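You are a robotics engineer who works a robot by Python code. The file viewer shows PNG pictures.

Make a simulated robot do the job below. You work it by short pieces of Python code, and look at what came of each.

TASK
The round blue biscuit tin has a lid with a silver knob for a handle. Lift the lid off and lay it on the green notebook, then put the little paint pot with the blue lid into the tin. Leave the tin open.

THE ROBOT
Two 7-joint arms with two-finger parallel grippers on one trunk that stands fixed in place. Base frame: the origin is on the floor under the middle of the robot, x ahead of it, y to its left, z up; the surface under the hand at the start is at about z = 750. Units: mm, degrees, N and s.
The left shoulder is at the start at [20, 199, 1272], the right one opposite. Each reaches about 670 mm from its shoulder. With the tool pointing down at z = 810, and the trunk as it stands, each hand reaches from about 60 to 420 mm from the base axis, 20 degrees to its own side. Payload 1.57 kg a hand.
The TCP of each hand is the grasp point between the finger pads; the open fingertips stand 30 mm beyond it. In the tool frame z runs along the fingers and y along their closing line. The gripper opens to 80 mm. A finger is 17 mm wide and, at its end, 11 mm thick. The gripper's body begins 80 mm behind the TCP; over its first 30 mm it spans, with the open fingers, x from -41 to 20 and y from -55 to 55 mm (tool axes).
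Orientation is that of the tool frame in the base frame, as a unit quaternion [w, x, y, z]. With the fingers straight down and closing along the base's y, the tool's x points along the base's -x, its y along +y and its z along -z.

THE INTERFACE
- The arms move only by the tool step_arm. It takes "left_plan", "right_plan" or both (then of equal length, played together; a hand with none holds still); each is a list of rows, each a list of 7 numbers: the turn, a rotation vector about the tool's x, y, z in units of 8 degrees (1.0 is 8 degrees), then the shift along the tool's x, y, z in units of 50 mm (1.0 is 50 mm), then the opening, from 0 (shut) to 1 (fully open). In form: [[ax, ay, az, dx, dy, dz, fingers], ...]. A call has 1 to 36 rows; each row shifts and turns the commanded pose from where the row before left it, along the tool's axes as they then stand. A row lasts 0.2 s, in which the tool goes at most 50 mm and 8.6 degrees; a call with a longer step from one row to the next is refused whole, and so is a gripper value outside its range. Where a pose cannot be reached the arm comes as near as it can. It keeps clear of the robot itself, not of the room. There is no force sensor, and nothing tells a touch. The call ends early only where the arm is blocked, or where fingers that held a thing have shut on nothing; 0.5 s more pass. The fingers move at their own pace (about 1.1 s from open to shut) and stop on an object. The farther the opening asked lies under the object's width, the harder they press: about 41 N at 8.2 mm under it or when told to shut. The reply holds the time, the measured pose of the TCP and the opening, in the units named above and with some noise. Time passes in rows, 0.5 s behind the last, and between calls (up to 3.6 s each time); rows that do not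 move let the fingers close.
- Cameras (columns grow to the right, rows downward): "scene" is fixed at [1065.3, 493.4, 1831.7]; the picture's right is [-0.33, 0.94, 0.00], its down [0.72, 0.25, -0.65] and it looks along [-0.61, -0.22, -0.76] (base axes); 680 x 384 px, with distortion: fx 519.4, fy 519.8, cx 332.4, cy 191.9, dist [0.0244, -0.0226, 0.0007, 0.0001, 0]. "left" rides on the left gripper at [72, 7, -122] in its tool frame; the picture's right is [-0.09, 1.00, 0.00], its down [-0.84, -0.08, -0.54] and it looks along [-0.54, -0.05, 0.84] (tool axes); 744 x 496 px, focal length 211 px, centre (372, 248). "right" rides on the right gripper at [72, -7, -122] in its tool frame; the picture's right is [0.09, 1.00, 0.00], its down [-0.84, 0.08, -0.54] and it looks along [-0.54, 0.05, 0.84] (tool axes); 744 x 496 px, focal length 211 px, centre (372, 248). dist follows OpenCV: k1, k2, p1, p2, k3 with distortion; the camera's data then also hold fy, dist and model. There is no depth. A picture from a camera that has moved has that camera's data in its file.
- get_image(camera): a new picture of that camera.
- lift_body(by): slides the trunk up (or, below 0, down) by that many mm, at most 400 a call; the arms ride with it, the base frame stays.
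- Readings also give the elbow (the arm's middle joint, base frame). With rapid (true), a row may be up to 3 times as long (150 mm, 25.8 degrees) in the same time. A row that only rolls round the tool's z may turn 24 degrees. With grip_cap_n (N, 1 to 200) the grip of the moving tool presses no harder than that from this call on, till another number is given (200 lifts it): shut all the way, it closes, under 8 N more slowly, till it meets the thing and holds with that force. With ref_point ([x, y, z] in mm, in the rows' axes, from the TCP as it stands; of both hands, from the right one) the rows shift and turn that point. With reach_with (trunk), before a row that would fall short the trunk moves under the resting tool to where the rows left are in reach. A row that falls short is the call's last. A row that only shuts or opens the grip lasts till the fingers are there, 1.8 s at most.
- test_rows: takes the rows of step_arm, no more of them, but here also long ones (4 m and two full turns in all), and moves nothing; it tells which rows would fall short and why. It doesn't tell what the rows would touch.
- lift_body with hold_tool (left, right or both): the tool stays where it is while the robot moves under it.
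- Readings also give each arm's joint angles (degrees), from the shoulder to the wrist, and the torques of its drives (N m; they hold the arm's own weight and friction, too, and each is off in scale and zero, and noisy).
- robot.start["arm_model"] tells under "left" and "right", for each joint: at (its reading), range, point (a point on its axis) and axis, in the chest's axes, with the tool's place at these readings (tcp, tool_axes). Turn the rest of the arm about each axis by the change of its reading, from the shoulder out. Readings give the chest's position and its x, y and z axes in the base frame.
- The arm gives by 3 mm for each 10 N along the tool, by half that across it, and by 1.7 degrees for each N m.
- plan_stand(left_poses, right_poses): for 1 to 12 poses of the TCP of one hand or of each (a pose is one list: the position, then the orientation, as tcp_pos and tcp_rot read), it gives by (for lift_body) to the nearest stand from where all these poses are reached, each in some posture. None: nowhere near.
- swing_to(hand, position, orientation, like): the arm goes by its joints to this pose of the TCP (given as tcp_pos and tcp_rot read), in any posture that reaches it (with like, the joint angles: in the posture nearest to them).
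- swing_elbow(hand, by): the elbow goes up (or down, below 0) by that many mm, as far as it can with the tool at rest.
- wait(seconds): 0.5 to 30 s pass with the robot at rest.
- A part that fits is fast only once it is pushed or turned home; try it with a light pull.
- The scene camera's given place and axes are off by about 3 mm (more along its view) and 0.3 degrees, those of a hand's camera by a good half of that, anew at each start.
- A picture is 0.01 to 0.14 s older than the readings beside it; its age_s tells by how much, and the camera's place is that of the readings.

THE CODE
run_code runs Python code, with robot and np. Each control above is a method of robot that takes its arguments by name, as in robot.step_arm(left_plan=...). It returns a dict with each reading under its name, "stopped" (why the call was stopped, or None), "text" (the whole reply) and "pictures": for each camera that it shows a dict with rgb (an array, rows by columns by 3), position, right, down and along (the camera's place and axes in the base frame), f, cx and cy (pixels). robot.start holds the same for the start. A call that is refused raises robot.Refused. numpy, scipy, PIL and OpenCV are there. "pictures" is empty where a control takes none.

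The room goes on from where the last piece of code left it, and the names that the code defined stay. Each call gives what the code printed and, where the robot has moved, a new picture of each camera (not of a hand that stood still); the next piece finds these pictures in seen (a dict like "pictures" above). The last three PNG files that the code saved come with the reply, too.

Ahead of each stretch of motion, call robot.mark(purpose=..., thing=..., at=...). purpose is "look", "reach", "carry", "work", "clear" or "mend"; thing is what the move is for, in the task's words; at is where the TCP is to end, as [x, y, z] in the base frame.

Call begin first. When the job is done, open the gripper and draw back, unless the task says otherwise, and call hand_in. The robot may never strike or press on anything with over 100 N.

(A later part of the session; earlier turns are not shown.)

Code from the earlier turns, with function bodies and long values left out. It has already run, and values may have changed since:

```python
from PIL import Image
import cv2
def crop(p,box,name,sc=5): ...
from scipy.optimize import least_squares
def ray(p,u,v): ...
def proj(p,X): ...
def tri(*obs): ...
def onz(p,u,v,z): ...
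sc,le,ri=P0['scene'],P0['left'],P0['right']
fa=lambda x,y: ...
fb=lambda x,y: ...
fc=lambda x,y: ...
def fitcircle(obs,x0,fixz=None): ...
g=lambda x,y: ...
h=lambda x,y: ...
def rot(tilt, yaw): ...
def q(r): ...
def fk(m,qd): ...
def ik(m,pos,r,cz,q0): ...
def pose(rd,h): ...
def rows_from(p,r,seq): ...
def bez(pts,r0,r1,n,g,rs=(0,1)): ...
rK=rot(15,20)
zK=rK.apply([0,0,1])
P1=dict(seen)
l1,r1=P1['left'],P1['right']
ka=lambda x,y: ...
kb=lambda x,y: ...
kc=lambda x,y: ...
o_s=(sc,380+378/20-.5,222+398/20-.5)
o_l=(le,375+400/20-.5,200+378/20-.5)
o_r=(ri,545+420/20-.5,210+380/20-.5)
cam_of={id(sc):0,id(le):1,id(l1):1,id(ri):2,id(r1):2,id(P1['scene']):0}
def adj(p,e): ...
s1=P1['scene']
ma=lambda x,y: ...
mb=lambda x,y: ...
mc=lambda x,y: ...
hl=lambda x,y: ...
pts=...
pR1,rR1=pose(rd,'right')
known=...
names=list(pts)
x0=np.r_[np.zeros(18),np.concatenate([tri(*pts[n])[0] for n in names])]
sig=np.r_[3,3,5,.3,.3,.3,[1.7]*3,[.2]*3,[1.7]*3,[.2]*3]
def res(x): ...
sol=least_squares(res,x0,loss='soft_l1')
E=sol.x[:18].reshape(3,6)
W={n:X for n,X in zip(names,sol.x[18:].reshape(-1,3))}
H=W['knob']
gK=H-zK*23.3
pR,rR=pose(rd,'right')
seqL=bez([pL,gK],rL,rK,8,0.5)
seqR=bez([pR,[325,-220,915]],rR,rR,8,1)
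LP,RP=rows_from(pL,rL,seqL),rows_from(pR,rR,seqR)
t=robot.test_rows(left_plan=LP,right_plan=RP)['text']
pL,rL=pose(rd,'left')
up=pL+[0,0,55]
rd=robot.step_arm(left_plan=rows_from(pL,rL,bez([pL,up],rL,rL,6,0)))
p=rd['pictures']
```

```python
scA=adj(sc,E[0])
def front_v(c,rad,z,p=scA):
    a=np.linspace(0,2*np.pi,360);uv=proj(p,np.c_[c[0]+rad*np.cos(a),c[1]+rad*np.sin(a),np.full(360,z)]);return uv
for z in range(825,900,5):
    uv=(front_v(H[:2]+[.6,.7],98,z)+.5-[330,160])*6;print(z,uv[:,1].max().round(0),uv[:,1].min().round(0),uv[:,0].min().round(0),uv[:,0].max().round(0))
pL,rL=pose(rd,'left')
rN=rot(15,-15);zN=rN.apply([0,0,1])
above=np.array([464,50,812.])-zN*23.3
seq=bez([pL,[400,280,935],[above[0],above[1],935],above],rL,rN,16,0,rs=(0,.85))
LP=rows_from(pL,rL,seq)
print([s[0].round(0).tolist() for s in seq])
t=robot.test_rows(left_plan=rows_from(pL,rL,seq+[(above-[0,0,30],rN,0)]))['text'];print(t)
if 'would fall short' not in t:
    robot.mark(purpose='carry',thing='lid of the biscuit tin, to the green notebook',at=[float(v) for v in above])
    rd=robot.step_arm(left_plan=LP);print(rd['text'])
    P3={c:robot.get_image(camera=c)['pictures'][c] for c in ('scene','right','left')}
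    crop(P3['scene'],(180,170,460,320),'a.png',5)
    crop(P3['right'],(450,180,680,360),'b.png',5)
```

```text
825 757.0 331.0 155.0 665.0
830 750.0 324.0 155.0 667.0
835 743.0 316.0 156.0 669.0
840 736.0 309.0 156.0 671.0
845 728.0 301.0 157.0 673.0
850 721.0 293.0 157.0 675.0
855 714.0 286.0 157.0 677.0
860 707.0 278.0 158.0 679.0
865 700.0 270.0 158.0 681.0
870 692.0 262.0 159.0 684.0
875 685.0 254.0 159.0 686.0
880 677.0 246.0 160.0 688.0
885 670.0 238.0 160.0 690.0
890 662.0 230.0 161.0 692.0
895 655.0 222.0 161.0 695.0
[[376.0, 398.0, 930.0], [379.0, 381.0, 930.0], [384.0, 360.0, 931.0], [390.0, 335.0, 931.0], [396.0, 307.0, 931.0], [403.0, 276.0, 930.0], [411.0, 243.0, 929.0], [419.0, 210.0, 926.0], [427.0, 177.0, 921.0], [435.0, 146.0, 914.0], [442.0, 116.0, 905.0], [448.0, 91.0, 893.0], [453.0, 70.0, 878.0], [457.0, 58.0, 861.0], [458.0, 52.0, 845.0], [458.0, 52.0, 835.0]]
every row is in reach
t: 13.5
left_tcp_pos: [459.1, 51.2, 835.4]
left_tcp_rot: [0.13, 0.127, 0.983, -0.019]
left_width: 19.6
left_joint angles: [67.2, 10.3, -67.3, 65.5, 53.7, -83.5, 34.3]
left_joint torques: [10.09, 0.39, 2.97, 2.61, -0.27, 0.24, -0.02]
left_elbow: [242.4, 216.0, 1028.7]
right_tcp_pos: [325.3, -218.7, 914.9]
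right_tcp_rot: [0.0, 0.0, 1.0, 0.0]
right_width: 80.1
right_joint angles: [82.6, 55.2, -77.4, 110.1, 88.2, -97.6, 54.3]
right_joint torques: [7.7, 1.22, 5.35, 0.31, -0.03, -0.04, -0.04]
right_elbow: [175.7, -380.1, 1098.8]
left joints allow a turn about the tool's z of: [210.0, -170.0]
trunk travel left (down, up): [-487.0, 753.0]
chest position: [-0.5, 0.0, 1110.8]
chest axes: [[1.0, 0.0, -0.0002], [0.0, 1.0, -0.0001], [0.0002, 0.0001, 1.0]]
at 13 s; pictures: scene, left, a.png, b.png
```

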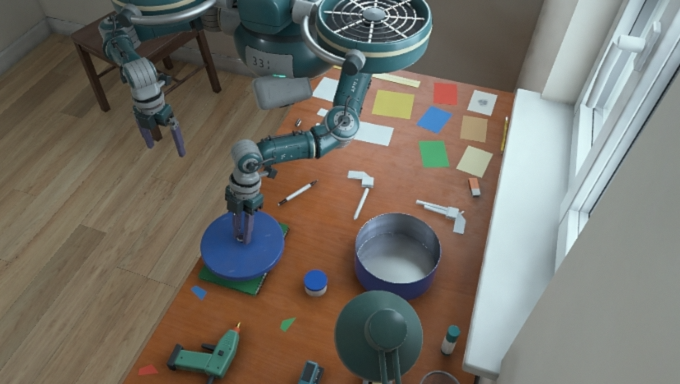

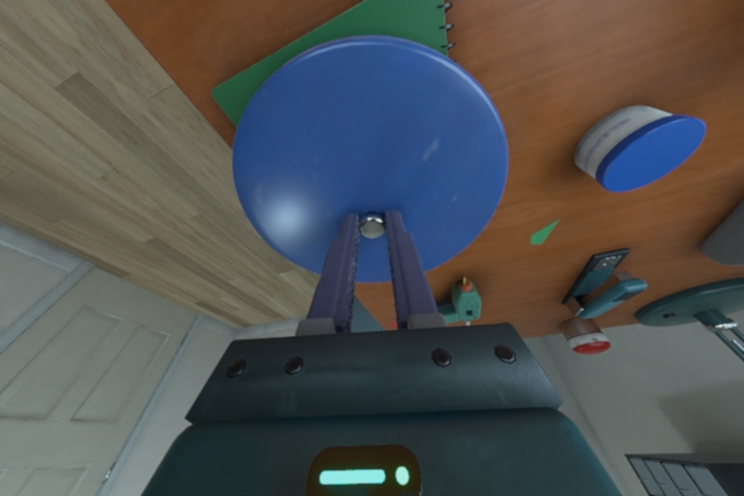

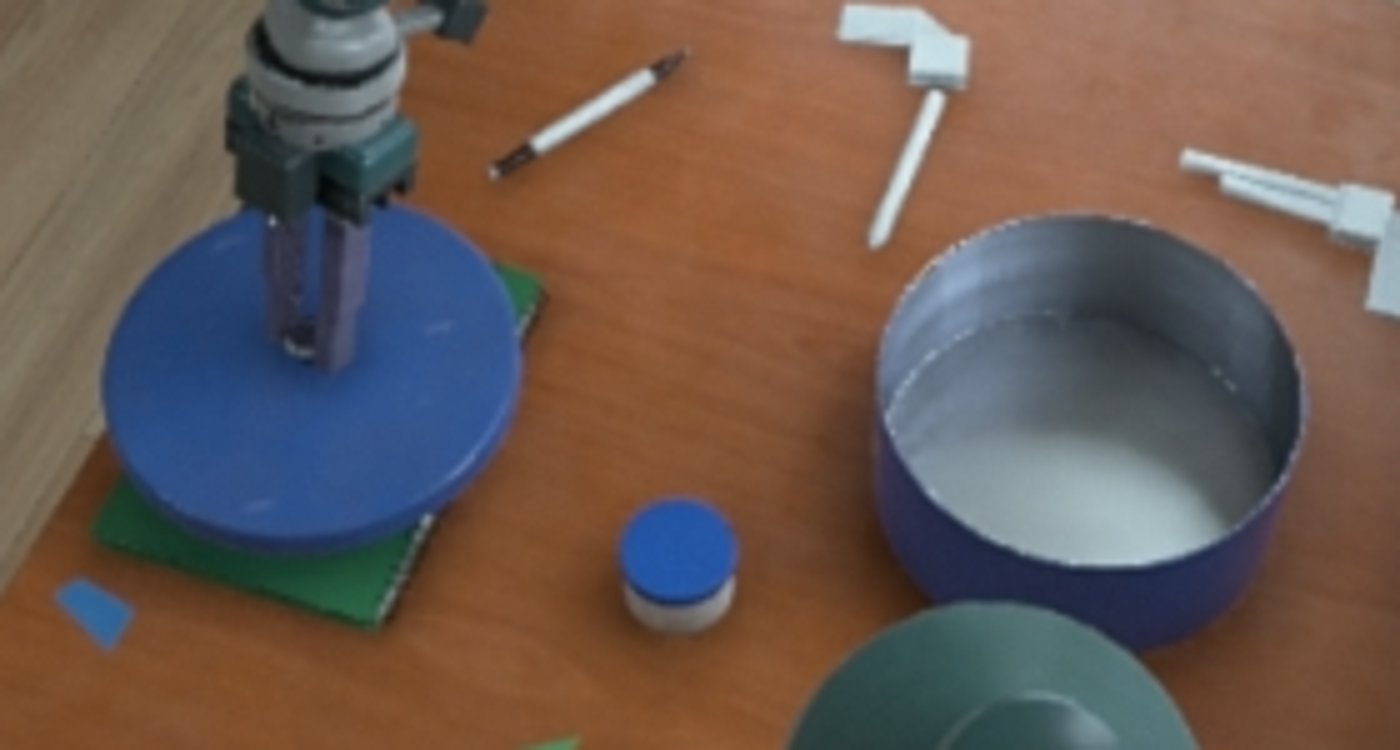

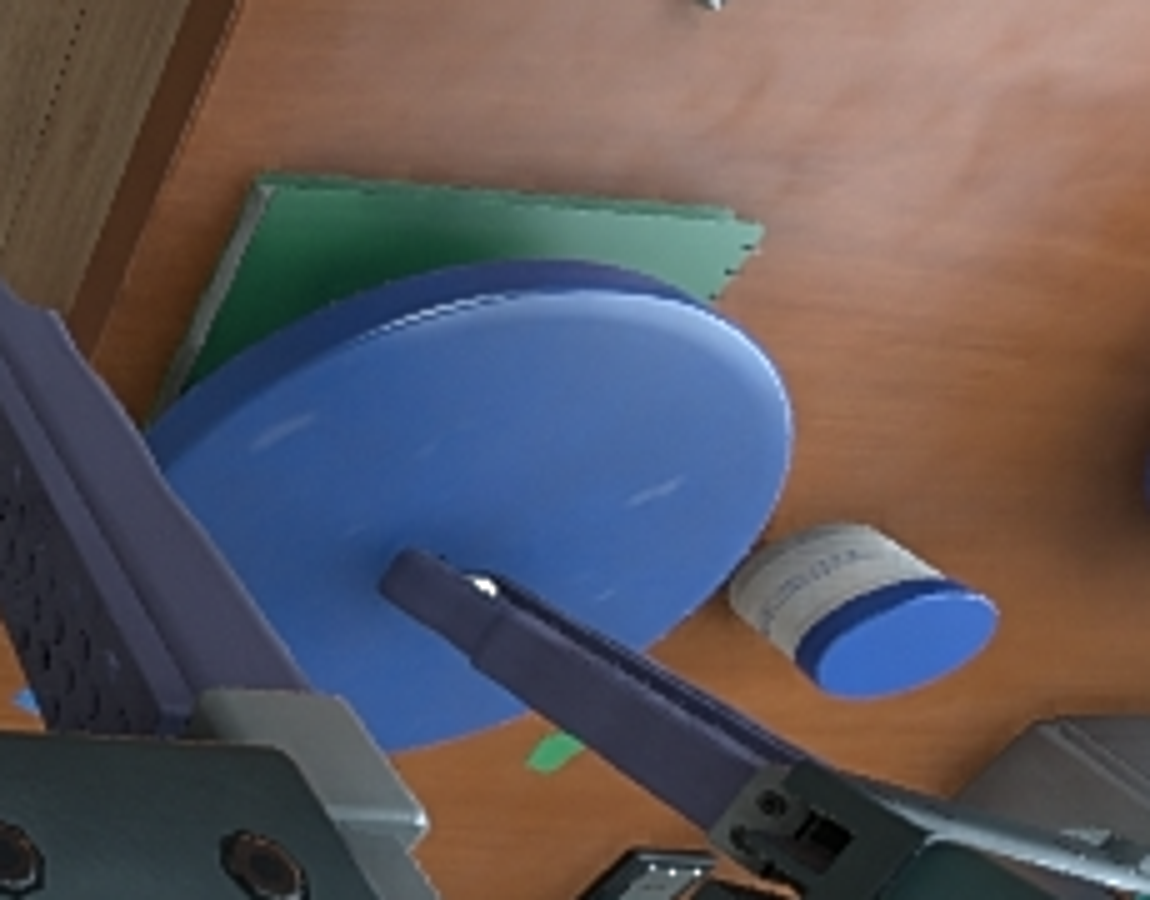

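```python
s3,l3,r3=adj(P3['scene'],E[0]),adj(P3['left'],E[1]),adj(P3['right'],E[2])
na=lambda x,y:(s3,180+x/5-.5,170+y/5-.5)
nb=lambda x,y:(r3,450+x/5-.5,180+y/5-.5)
print('skirt bottom',fitcircle([nb(150,432),nb(230,362),nb(330,305),nb(440,268),nb(540,258),nb(620,267),na(200,535),na(290,556),na(380,543),na(450,503)],[464,50,99,785]))
pL,rL=pose(rd,'left');c=pL+rL.apply([0,0,23.3]);print(c)
print('pot top',fitcircle([na(618,550),na(738,548),na(678,497),nb(998,620),nb(940,675),nb(860,698),nb(817,675),nb(860,615),nb(940,590),(l3,706,127),(l3,680,166),(l3,620,191),(l3,604,180),(l3,640,139),(l3,685,118)],[498,250,27,788]))
print('pot bottom',fitcircle([na(680,632),na(640,618),na(720,617),nb(730,595),nb(770,548),nb(840,523),(l3,575,158),(l3,597,123),(l3,638,105)],[498,250,27,751]))
print('tin rim',fitcircle([na(877,385),na(940,255),na(1080,213),na(1230,268),na(1306,400),na(1250,515),na(1110,567),na(960,525)],[378,409,96,837],fixz=837))
im=Image.fromarray(P3['right']['rgb']).crop((450,180,680,360)).resize((1380,1080),Image.BICUBIC);a=np.array(im)
for z,col in ((785,(255,0,0)),(762,(255,255,0))):
    for u,v in (front_v(c,99,z,r3)+.5-[450,180])[::3]*6: cv2.circle(a,(int(u),int(v)),1,col,-1)
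Image.fromarray(a).save('a.png')
print(tri(nb(272,186),(adj(r1,E[2]),)+mb(310,279)[1:]),tri(nb(765,228),na(545,280)))
crop(P3['left'],(560,90,720,210),'b.png',6)
```

```text
skirt bottom (array([465.1,  50.9,  98.5, 780.7]), array([ 0. , -0.3, -0. ,  0.4, -0.1, -0. ,  0.1, -0.2,  0.5, -0.4]))
[464.94444427  49.55975928 812.90462088]
pot top (array([498.6, 251.7,  27.5, 786.9]), array([ 1.9, -1.5,  0.5, -1.4, -0.5,  0.4, -0.6,  3.4,  1.1,  0.8,  3.1,
       -1.3, -2.9, -2.9,  0. ]))
pot bottom (array([497.9, 250.7,  24.7, 751.6]), array([-0.5,  0.9, -0.3,  1.2,  0.2, -0.2, -1.6, -0.4,  0.7]))
tin rim (array([380.6, 408.6,  97.7, 837. ]), array([-0.3, -0.2,  0.2, -0.5,  1.3, -1.1, -0.5,  1.1]))
(array([362.8, -24.3, 757.4]), [np.float64(0.5), np.float64(0.5)]) (array([360.4, 123.8, 760.2]), [np.float64(0.3), np.float64(0.3)])
at 13 s; pictures: a.png, b.png
```

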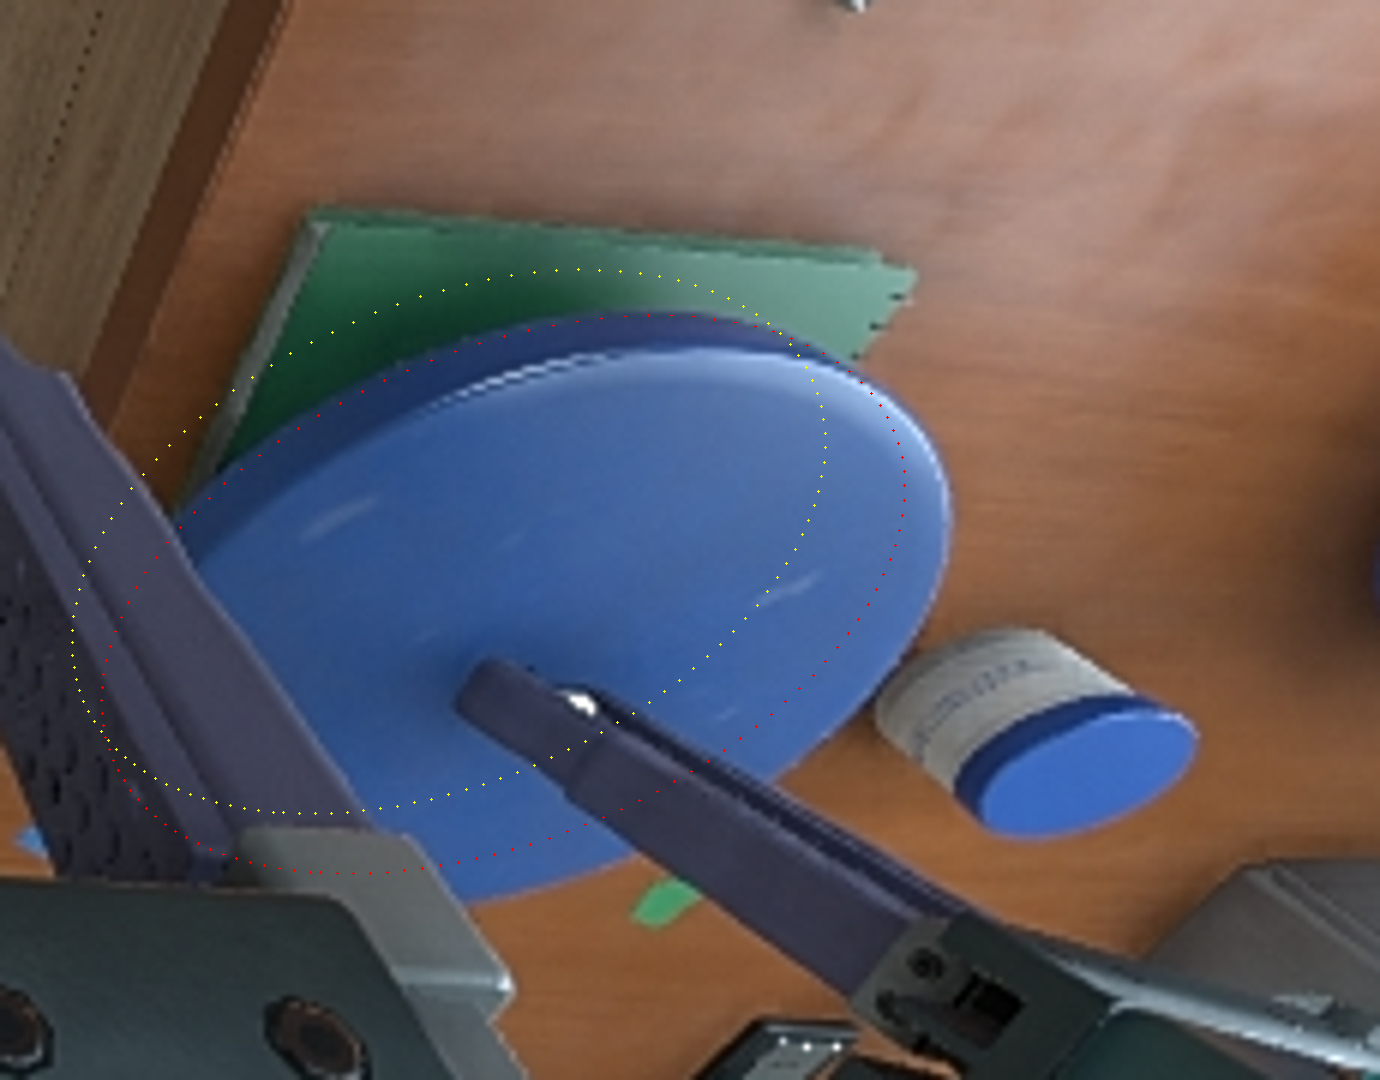

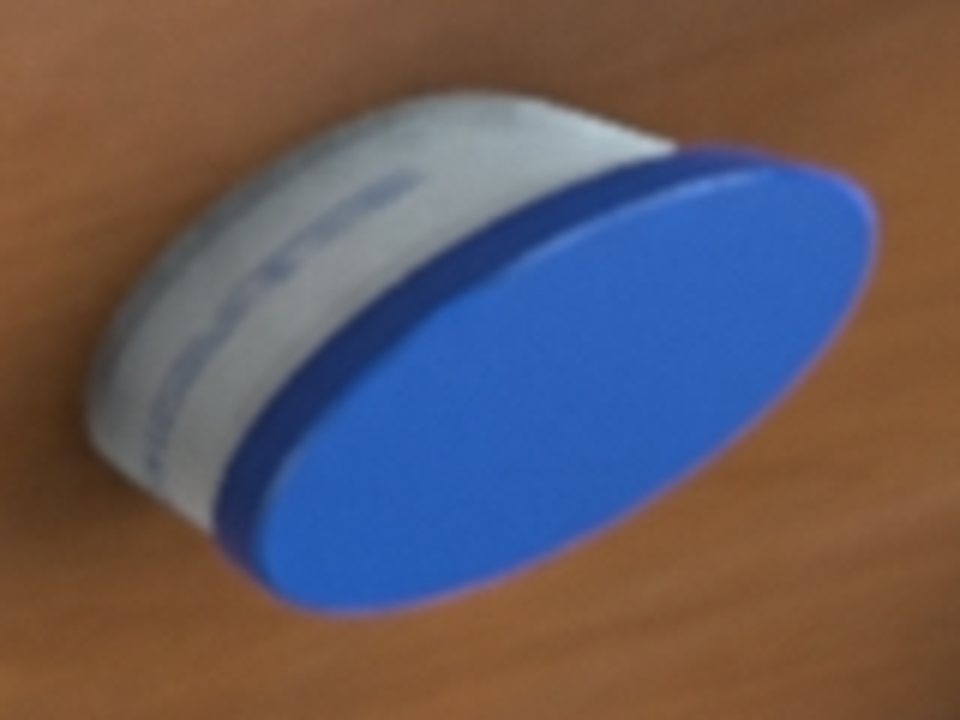

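```python
pL,rL=pose(rd,'left');dn=pL+[-0.5,0,-23]
robot.mark(purpose='carry',thing='lid of the biscuit tin, onto the green notebook',at=[float(v) for v in dn])
rd=robot.step_arm(left_plan=rows_from(pL,rL,bez([pL,dn],rL,rL,4,0)));print(rd['text'])
P4={c:robot.get_image(camera=c)['pictures'][c] for c in ('scene','right','left')}
crop(P4['scene'],(180,170,460,320),'a.png',5)
crop(P4['right'],(450,180,680,360),'b.png',5)
```

```text
t: 14.5
left_tcp_pos: [458.2, 51.6, 815.4]
left_tcp_rot: [0.131, 0.127, 0.983, -0.019]
left_width: 19.6
left_joint angles: [65.0, 9.7, -68.1, 63.3, 52.1, -80.4, 33.6]
left_joint torques: [6.91, -0.01, 1.66, 1.26, -0.35, 0.36, -0.03]
left_elbow: [243.5, 213.5, 1019.7]
right_tcp_pos: [325.4, -218.4, 915.0]
right_tcp_rot: [0.0, 0.0, 1.0, 0.0]
right_width: 80.1
right_joint angles: [82.5, 55.2, -77.4, 110.1, 88.2, -97.5, 54.3]
right_joint torques: [7.34, 0.72, 5.2, 0.27, -0.08, 0.03, -0.05]
right_elbow: [175.7, -380.1, 1098.8]
left joints allow a turn about the tool's z of: [210.0, -170.0]
trunk travel left (down, up): [-487.0, 753.0]
chest position: [-0.4, 0.2, 1111.0]
chest axes: [[1.0, 0.0, 0.0], [0.0, 1.0, 0.0002], [0.0, -0.0002, 1.0]]
at 15 s; pictures: scene, left, a.png, b.png
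```

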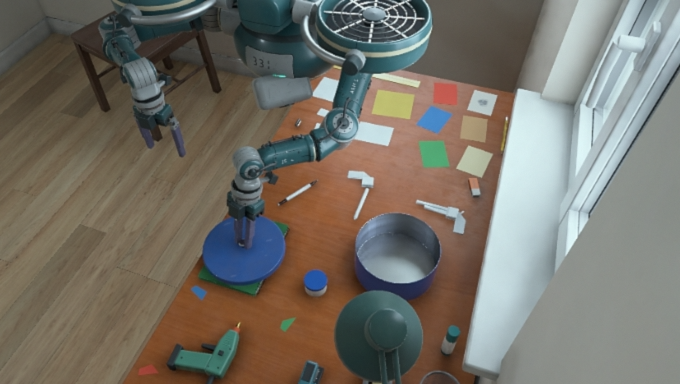

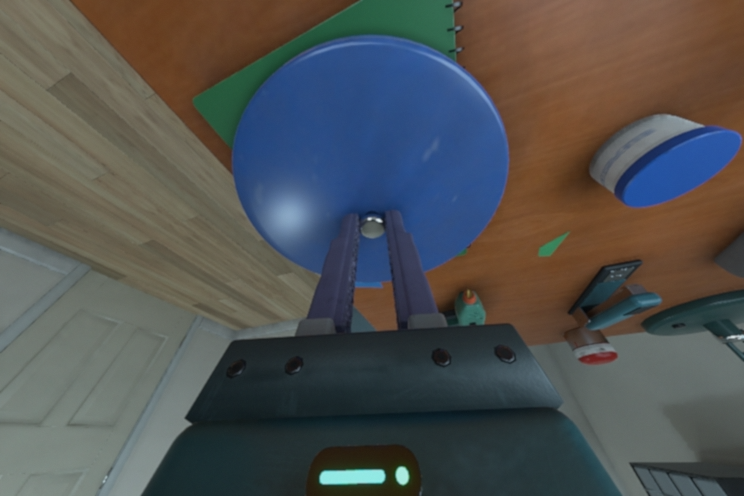

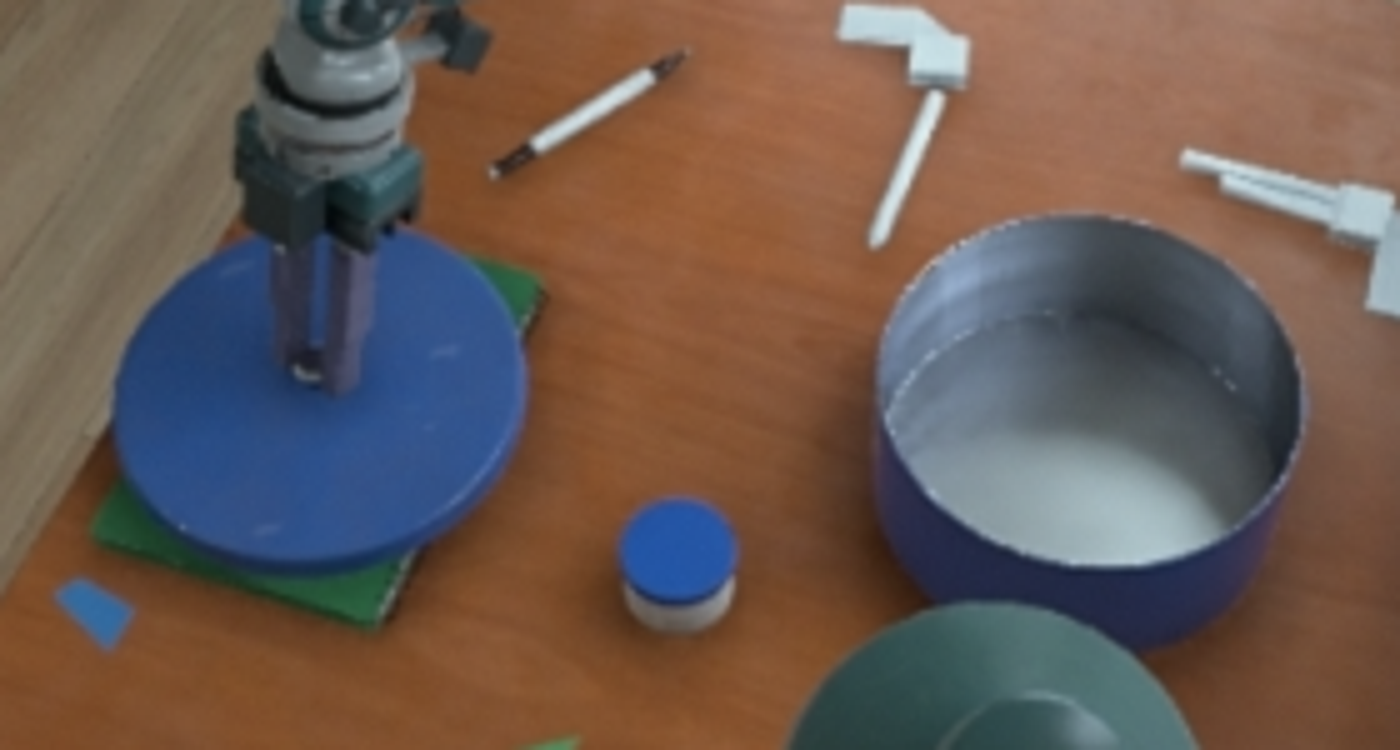

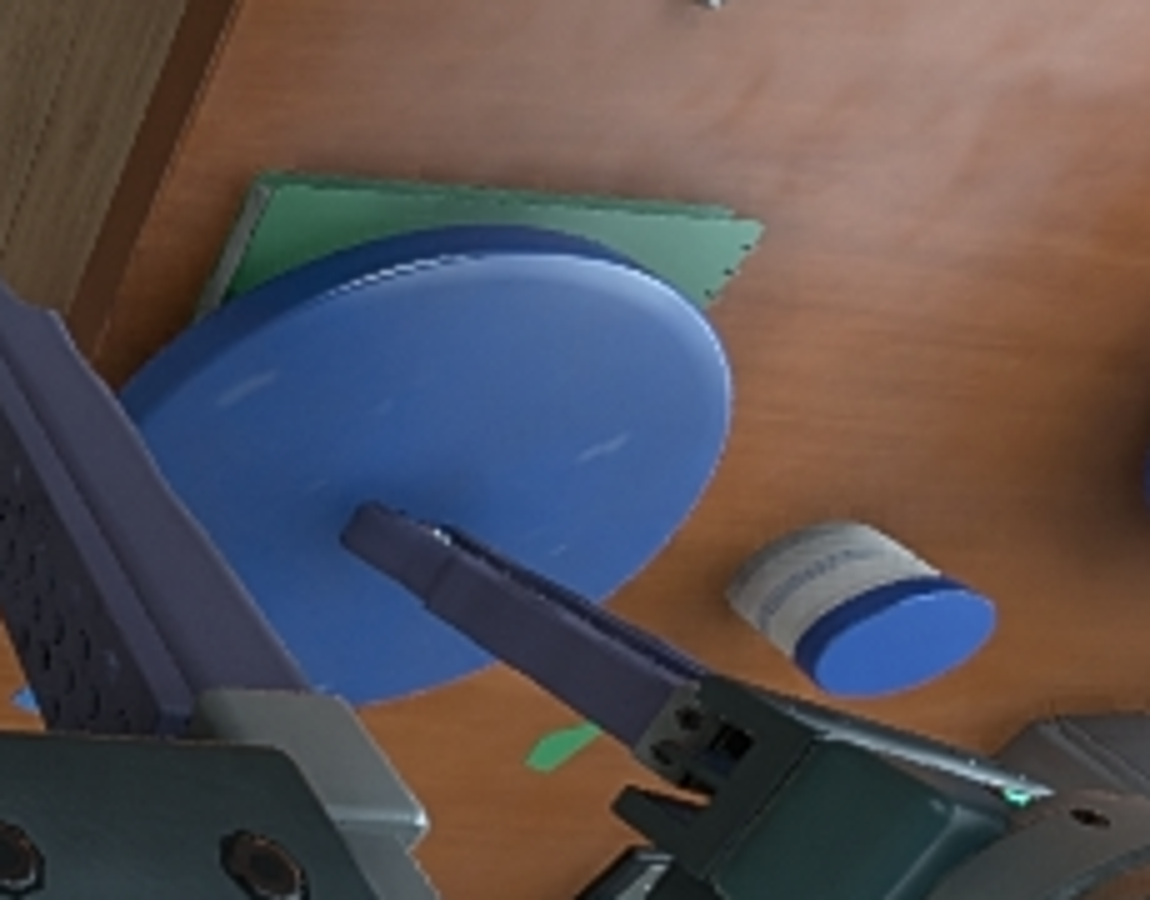

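```python
pL,rL=pose(rd,'left')
rP=rot(15,5);zP=rP.apply([0,0,1])
potc=np.array([498.3,251,779]);gP=potc-zP*10.4;preP=gP-zP*55
seq=bez([pL,pL+[-4,0,80],preP-zP*60,preP],rL,rP,11,1,rs=(.15,.9))
LP=[[0,0,0,0,0,0,0.5]]+rows_from(pL,rL,seq)
t=robot.test_rows(left_plan=rows_from(pL,rL,seq+[(gP,rP,1)]))['text'];print(t,gP,[s[0].round(0).tolist() for s in seq])
if 'would fall short' not in t:
    robot.mark(purpose='clear',thing='lid of the biscuit tin',at=[float(v) for v in pL])
    rd=robot.step_arm(left_plan=LP[:1]);print(rd['left_width'],rd['left_tcp_pos'],rd['stopped'])
    pL,rL=pose(rd,'left')
    robot.mark(purpose='reach',thing='little paint pot with the blue lid',at=[float(v) for v in preP])
    rd=robot.step_arm(left_plan=rows_from(pL,rL,seq));print(rd['text'])
    P5={c:robot.get_image(camera=c)['pictures'][c] for c in ('scene','right','left')}
    l5=adj(P5['left'],E[1])
    a=np.array(Image.fromarray(l5['rgb']).crop((290,140,460,280)).resize((1190,980),Image.BICUBIC))
    for z,rad,col in ((788,27,(255,0,0)),(751,25,(255,255,0))):
        for u,v in (front_v(potc,rad,z,l5)+.5-[290,140])[::6]*7: cv2.circle(a,(int(u),int(v)),2,col,-1)
    Image.fromarray(a).save('a.png')
```

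```text
every row is in reach [495.61852473 250.76540131 789.04562859] [[458.0, 53.0, 826.0], [457.0, 60.0, 842.0], [458.0, 77.0, 858.0], [459.0, 101.0, 870.0], [461.0, 130.0, 878.0], [463.0, 160.0, 881.0], [467.0, 189.0, 880.0], [470.0, 215.0, 875.0], [474.0, 236.0, 865.0], [479.0, 247.0, 852.0], [481.0, 250.0, 842.0]]
40.5 [459.1, 51.8, 813.9] None
t: 18.2
left_tcp_pos: [482.1, 249.7, 841.7]
left_tcp_rot: [0.131, -0.043, 0.99, 0.006]
left_width: 80.1
left_joint angles: [65.1, 34.3, -59.3, 65.6, 57.3, -82.1, 29.7]
left_joint torques: [9.04, 2.16, 2.85, 2.3, -0.23, 0.13, 0.0]
left_elbow: [217.2, 316.5, 1033.5]
right_tcp_pos: [325.4, -218.5, 914.9]
right_tcp_rot: [0.0, 0.0, 1.0, 0.0]
right_width: 80.1
right_joint angles: [82.4, 55.2, -77.4, 110.1, 88.1, -97.4, 54.3]
right_joint torques: [7.85, 0.66, 4.9, 0.01, 0.01, -0.02, 0.01]
right_elbow: [178.5, -380.1, 1100.1]
left joints allow a turn about the tool's z of: [200.0, -200.0]
trunk travel left (down, up): [-487.0, 753.0]
chest position: [-0.0, -0.0, 1112.0]
chest axes: [[1.0, 0.0, -0.0001], [0.0, 1.0, 0.0], [0.0001, 0.0, 1.0]]
at 18 s; pictures: scene, left, a.png
```

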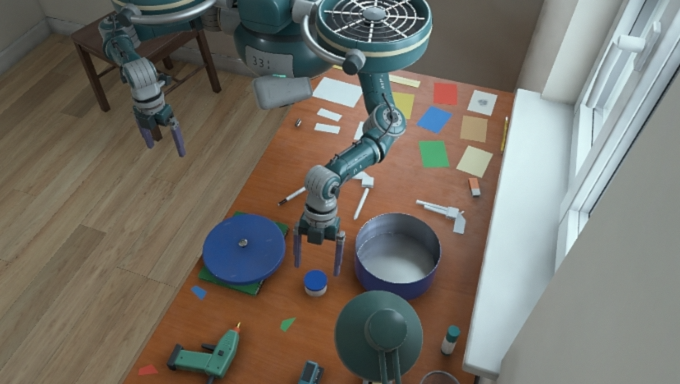

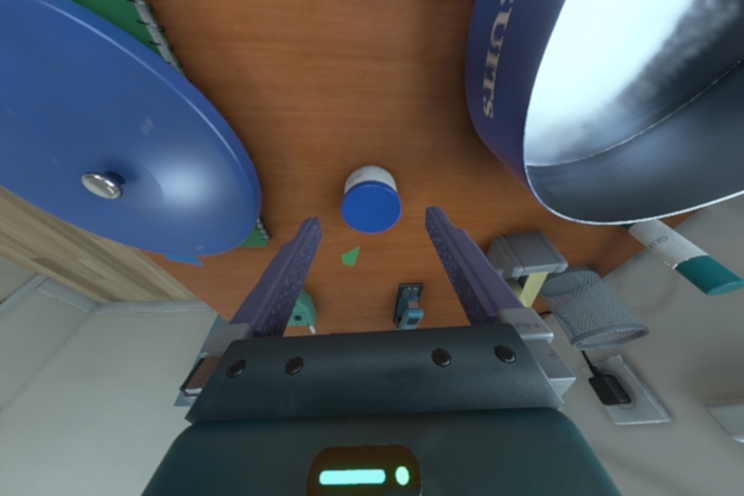

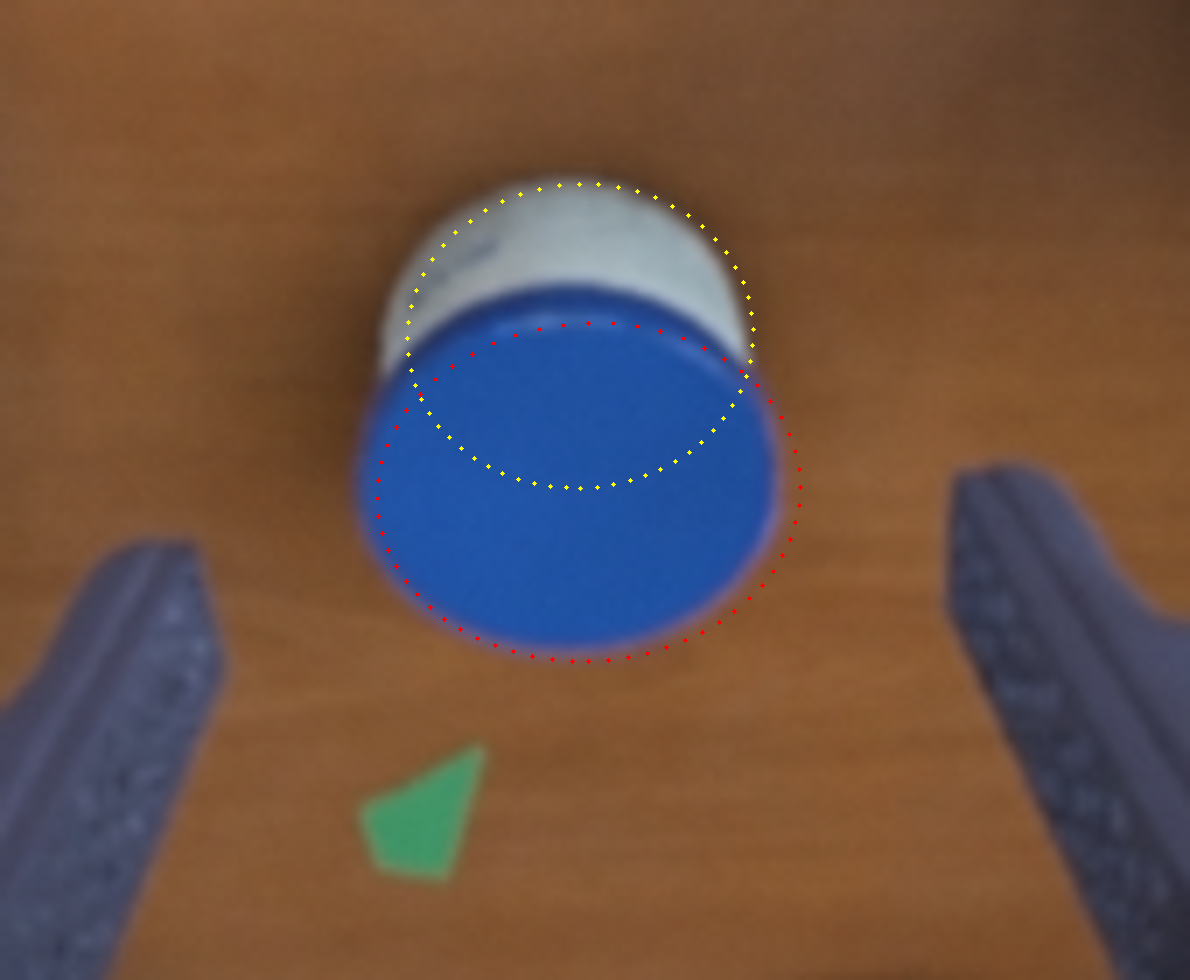

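```python
potc=np.array([497.4,248.8,780]);gP=potc-zP*9.5
pL,rL=pose(rd,'left')
robot.mark(purpose='reach',thing='little paint pot with the blue lid',at=[float(v) for v in gP])
rd=robot.step_arm(left_plan=rows_from(pL,rL,bez([pL,gP],rL,rP,5,1))+[[0,0,0,0,0,0,0]],grip_cap_n=25);print(rd['text'])
P6={c:robot.get_image(camera=c)['pictures'][c] for c in ('scene','right','left')}
crop(P6['right'],(560,250,700,360),'b.png',7)
```

```text
t: 21.1
left_tcp_pos: [495.1, 249.2, 788.3]
left_tcp_rot: [0.129, -0.043, 0.991, 0.006]
left_width: 52.9
left_joint angles: [62.6, 26.6, -60.1, 48.9, 55.2, -72.1, 22.8]
left_joint torques: [10.08, 1.51, 1.95, 2.16, -0.12, 0.17, -0.03]
left_elbow: [227.4, 288.8, 1021.7]
right_tcp_pos: [325.5, -218.6, 914.9]
right_tcp_rot: [0.0, 0.0, 1.0, 0.0]
right_width: 80.1
right_joint angles: [82.4, 55.2, -77.4, 110.1, 88.1, -97.4, 54.3]
right_joint torques: [8.03, 0.93, 5.17, 0.11, -0.05, -0.05, 0.02]
right_elbow: [178.5, -380.1, 1100.1]
left joints allow a turn about the tool's z of: [200.0, -160.0]
trunk travel left (down, up): [-487.0, 753.0]
chest position: [-0.0, -0.0, 1111.9]
chest axes: [[1.0, 0.0, 0.0], [0.0, 1.0, 0.0], [0.0, 0.0, 1.0]]
at 21 s; pictures: scene, left, b.png
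```

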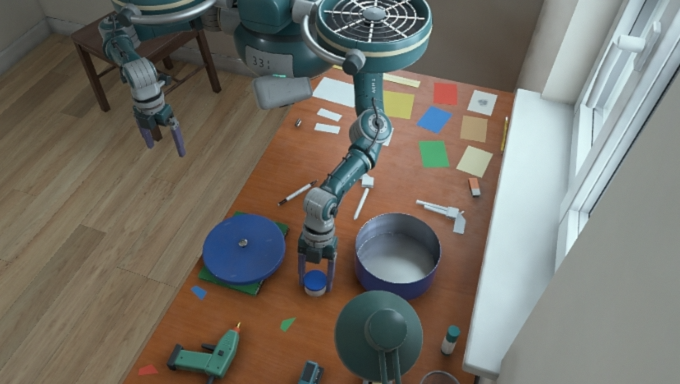

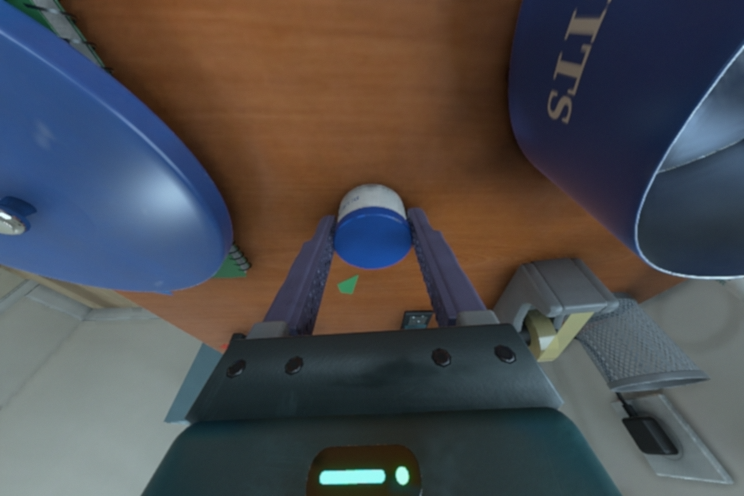

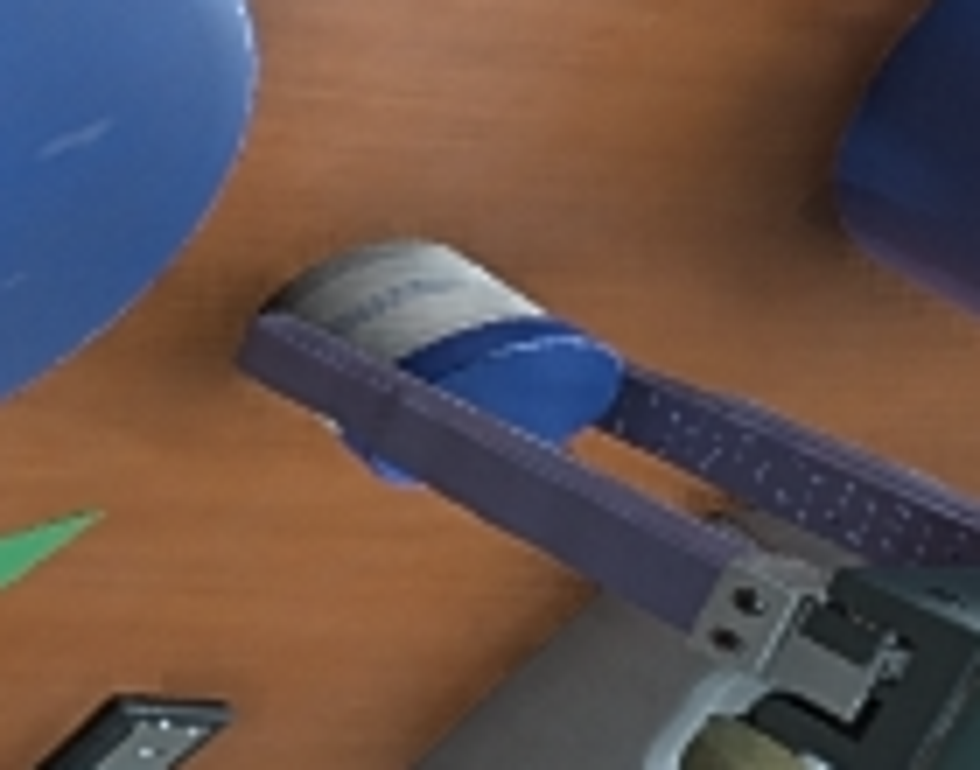

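```python
pL,rL=pose(rd,'left');zGrasp=pL[2]
rT=rot(15,20);zT=rT.apply([0,0,1])
tinc=np.array([379.,408.5])
place=np.r_[tinc-zT[:2]*9,zGrasp]
over=place+[0,0,70]
seq=bez([pL,pL+[0,0,130],pL+[-5,5,160],place+[0,0,165],place+[0,0,150],over],rL,rT,16,0,rs=(.2,.85))
for s in seq:
    d=np.linalg.norm(s[0][:2]+2-tinc);print(s[0].round(0),'gap to wall',round(abs(d-97)-42),'above rim',round(s[0][2]-38-837))
t=robot.test_rows(left_plan=rows_from(pL,rL,seq+[(place,rT,0)]))['text'];print(t)
ok=all(abs(np.linalg.norm(s[0][:2]+2-tinc)-97)-42>18 or s[0][2]-875>18 for s in seq)
if ok and 'would fall short' not in t:
    robot.mark(purpose='carry',thing='little paint pot with the blue lid, into the tin',at=[float(v) for v in place])
    rd=robot.step_arm(left_plan=rows_from(pL,rL,seq));print(rd['text'])
    P7={c:robot.get_image(camera=c)['pictures'][c] for c in ('scene','left')}
    crop(P7['scene'],(330,160,470,320),'a.png',6)
```

```text
[495. 249. 798.] gap to wall 58 above rim -77
[495. 249. 812.] gap to wall 57 above rim -63
[494. 250. 831.] gap to wall 57 above rim -44
[493. 252. 854.] gap to wall 54 above rim -21
[489. 257. 878.] gap to wall 47 above rim 3
[480. 269. 901.] gap to wall 33 above rim 26
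[466. 287. 919.] gap to wall 10 above rim 44
[450. 309. 931.] gap to wall -17 above rim 56
[433. 333. 936.] gap to wall -37 above rim 61
[415. 356. 937.] gap to wall -8 above rim 62
[399. 378. 932.] gap to wall 19 above rim 57
[386. 395. 920.] gap to wall 41 above rim 45
[379. 405. 901.] gap to wall 52 above rim 26
[377. 407. 882.] gap to wall 54 above rim 7
[377. 408. 868.] gap to wall 54 above rim -7
[377. 408. 858.] gap to wall 54 above rim -17
every row is in reach
t: 24.8
left_tcp_pos: [375.3, 405.5, 859.2]
left_tcp_rot: [0.128, -0.17, 0.977, 0.021]
left_width: 52.9
left_joint angles: [51.4, 71.5, -52.2, 90.0, 70.2, -78.3, 35.0]
left_joint torques: [6.06, 4.45, 3.73, 1.23, -0.24, 0.24, -0.08]
left_elbow: [105.0, 418.9, 1062.8]
right_tcp_pos: [325.4, -218.5, 914.9]
right_tcp_rot: [0.0, 0.0, 1.0, 0.0]
right_width: 80.1
right_joint angles: [82.5, 55.2, -77.4, 110.1, 88.2, -97.5, 54.3]
right_joint torques: [7.63, 0.94, 5.11, 0.18, -0.05, -0.01, -0.01]
right_elbow: [175.4, -379.2, 1094.9]
left joints allow a turn about the tool's z of: [210.0, -140.0]
trunk travel left (down, up): [-487.0, 753.0]
chest position: [-0.7, 0.1, 1112.0]
chest axes: [[1.0, 0.0, -0.0001], [0.0, 1.0, 0.0], [0.0001, 0.0, 1.0]]
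at 25 s; pictures: scene, left, a.png
```

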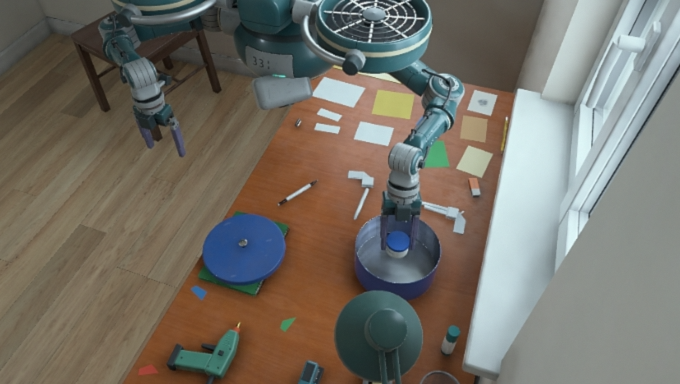

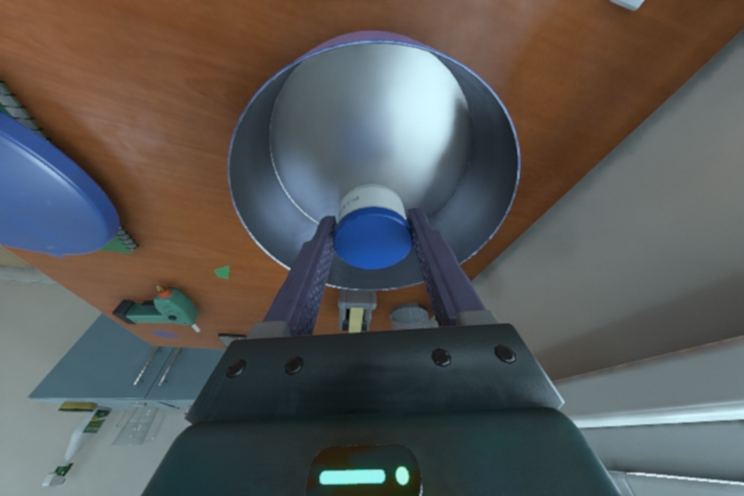

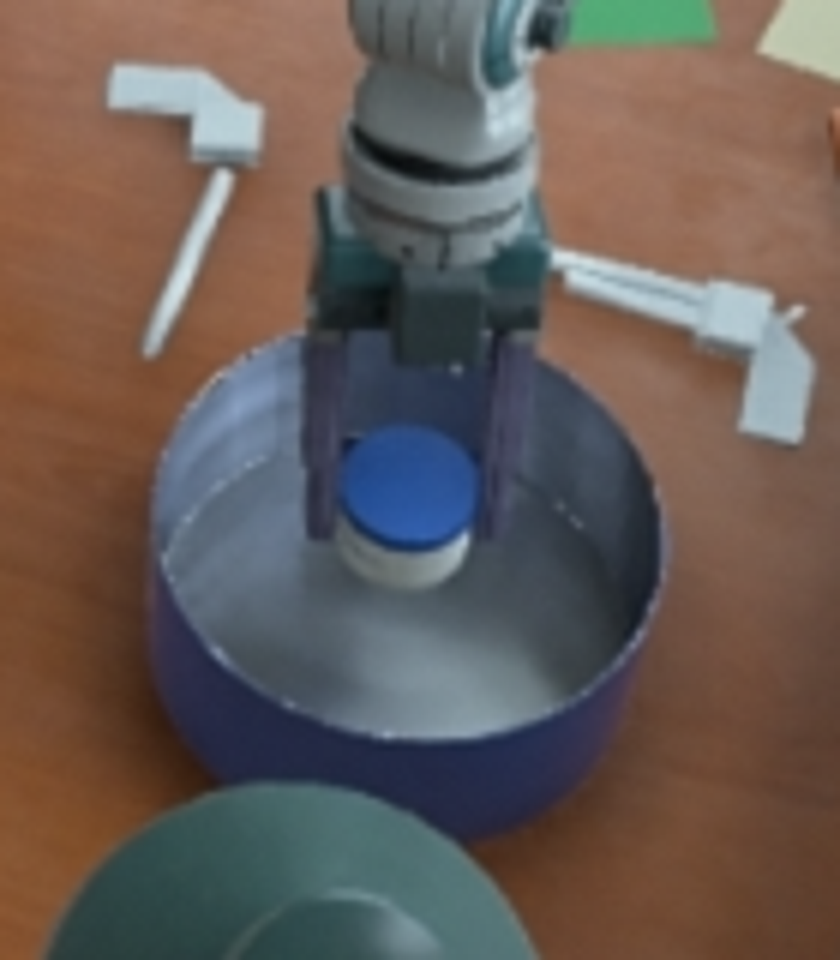

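```python
pL,rL=pose(rd,'left');tgt=np.r_[place[:2],zGrasp+0.5]
robot.mark(purpose='carry',thing='little paint pot with the blue lid, into the tin',at=[float(v) for v in tgt])
rd=robot.step_arm(left_plan=rows_from(pL,rL,bez([pL,tgt],rL,rL,7,0)));print(tgt,rd['text'])
```

```text
[376.81110688 407.70330806 788.8       ] t: 26.5
left_tcp_pos: [380.4, 408.9, 792.8]
left_tcp_rot: [0.131, -0.174, 0.976, 0.023]
left_width: 52.9
left_joint angles: [47.0, 67.3, -59.1, 82.6, 67.0, -65.9, 35.2]
left_joint torques: [3.59, 4.42, 1.8, 1.37, 0.19, -0.02, 0.0]
left_elbow: [113.3, 409.7, 1045.8]
right_tcp_pos: [327.2, -217.9, 915.1]
right_tcp_rot: [0.0, 0.0, 1.0, 0.0]
right_width: 80.1
right_joint angles: [82.4, 55.2, -77.4, 110.1, 88.1, -97.4, 54.3]
right_joint torques: [7.57, 0.93, 4.83, 0.02, -0.04, -0.02, 0.02]
right_elbow: [175.4, -379.2, 1094.9]
left joints allow a turn about the tool's z of: [210.0, -140.0]
trunk travel left (down, up): [-487.0, 753.0]
chest position: [-0.3, 0.6, 1112.4]
chest axes: [[1.0, 0.0, 0.0005], [0.0, 1.0, 0.0006], [-0.0005, -0.0006, 1.0]]
at 27 s; pictures: scene, left
```

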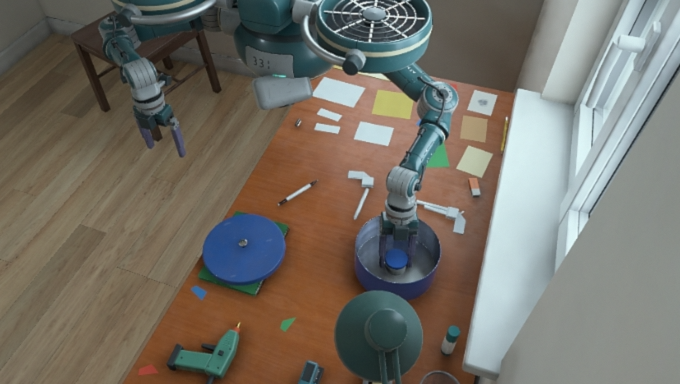

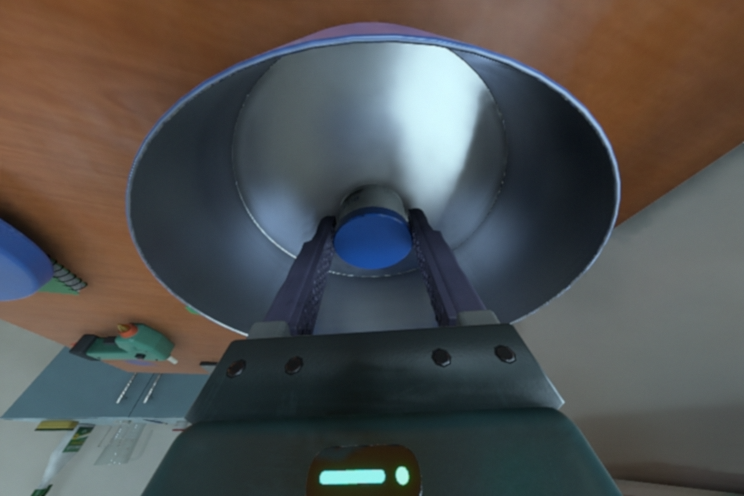

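```python
pL,rL=pose(rd,'left');end=pL+[-55,-20,175]
seq=bez([pL,pL+[0,0,110],pL+[0,0,150],end],rL,rL,9,1)
t=robot.test_rows(left_plan=rows_from(pL,rL,seq))['text'];print(t)
if 'would fall short' not in t:
    robot.mark(purpose='clear',thing='little paint pot in the tin',at=[float(v) for v in end])
    rd=robot.step_arm(left_plan=[[0,0,0,0,0,0,1]]+rows_from(pL,rL,seq));print(rd['text'])
    P8={c:robot.get_image(camera=c)['pictures'][c] for c in ('scene','left','right')}
    crop(P8['scene'],(180,170,480,384),'a.png',4)
    d=np.abs(P8['scene']['rgb'].astype(int)-sc['rgb']).clip(0,85)*3
    Image.fromarray(d.astype('uint8')).resize((1360,768)).save('b.png')
    crop(P8['right'],(450,180,680,360),'c.png',5)
```

```text
every row is in reach
t: 29.6
left_tcp_pos: [323.5, 388.7, 966.5]
left_tcp_rot: [0.13, -0.173, 0.976, 0.024]
left_width: 79.9
left_joint angles: [61.9, 83.8, -46.4, 109.4, 81.8, -94.9, 43.1]
left_joint torques: [5.13, 3.57, 3.81, 0.62, -0.09, 0.17, -0.09]
left_elbow: [66.3, 437.9, 1105.8]
right_tcp_pos: [326.8, -218.6, 914.6]
right_tcp_rot: [0.0, 0.0, 1.0, 0.0]
right_width: 80.1
right_joint angles: [82.5, 55.2, -77.4, 110.1, 88.2, -97.5, 54.3]
right_joint torques: [7.89, 0.87, 4.98, 0.11, -0.04, -0.07, -0.01]
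right_elbow: [175.4, -379.2, 1094.9]
left joints allow a turn about the tool's z of: [210.0, -130.0]
trunk travel left (down, up): [-487.0, 753.0]
chest position: [-0.7, 0.1, 1112.3]
chest axes: [[1.0, 0.0, 0.0], [0.0, 1.0, 0.0], [0.0, 0.0, 1.0]]
at 30 s; pictures: scene, left, a.png, b.png, c.png
```

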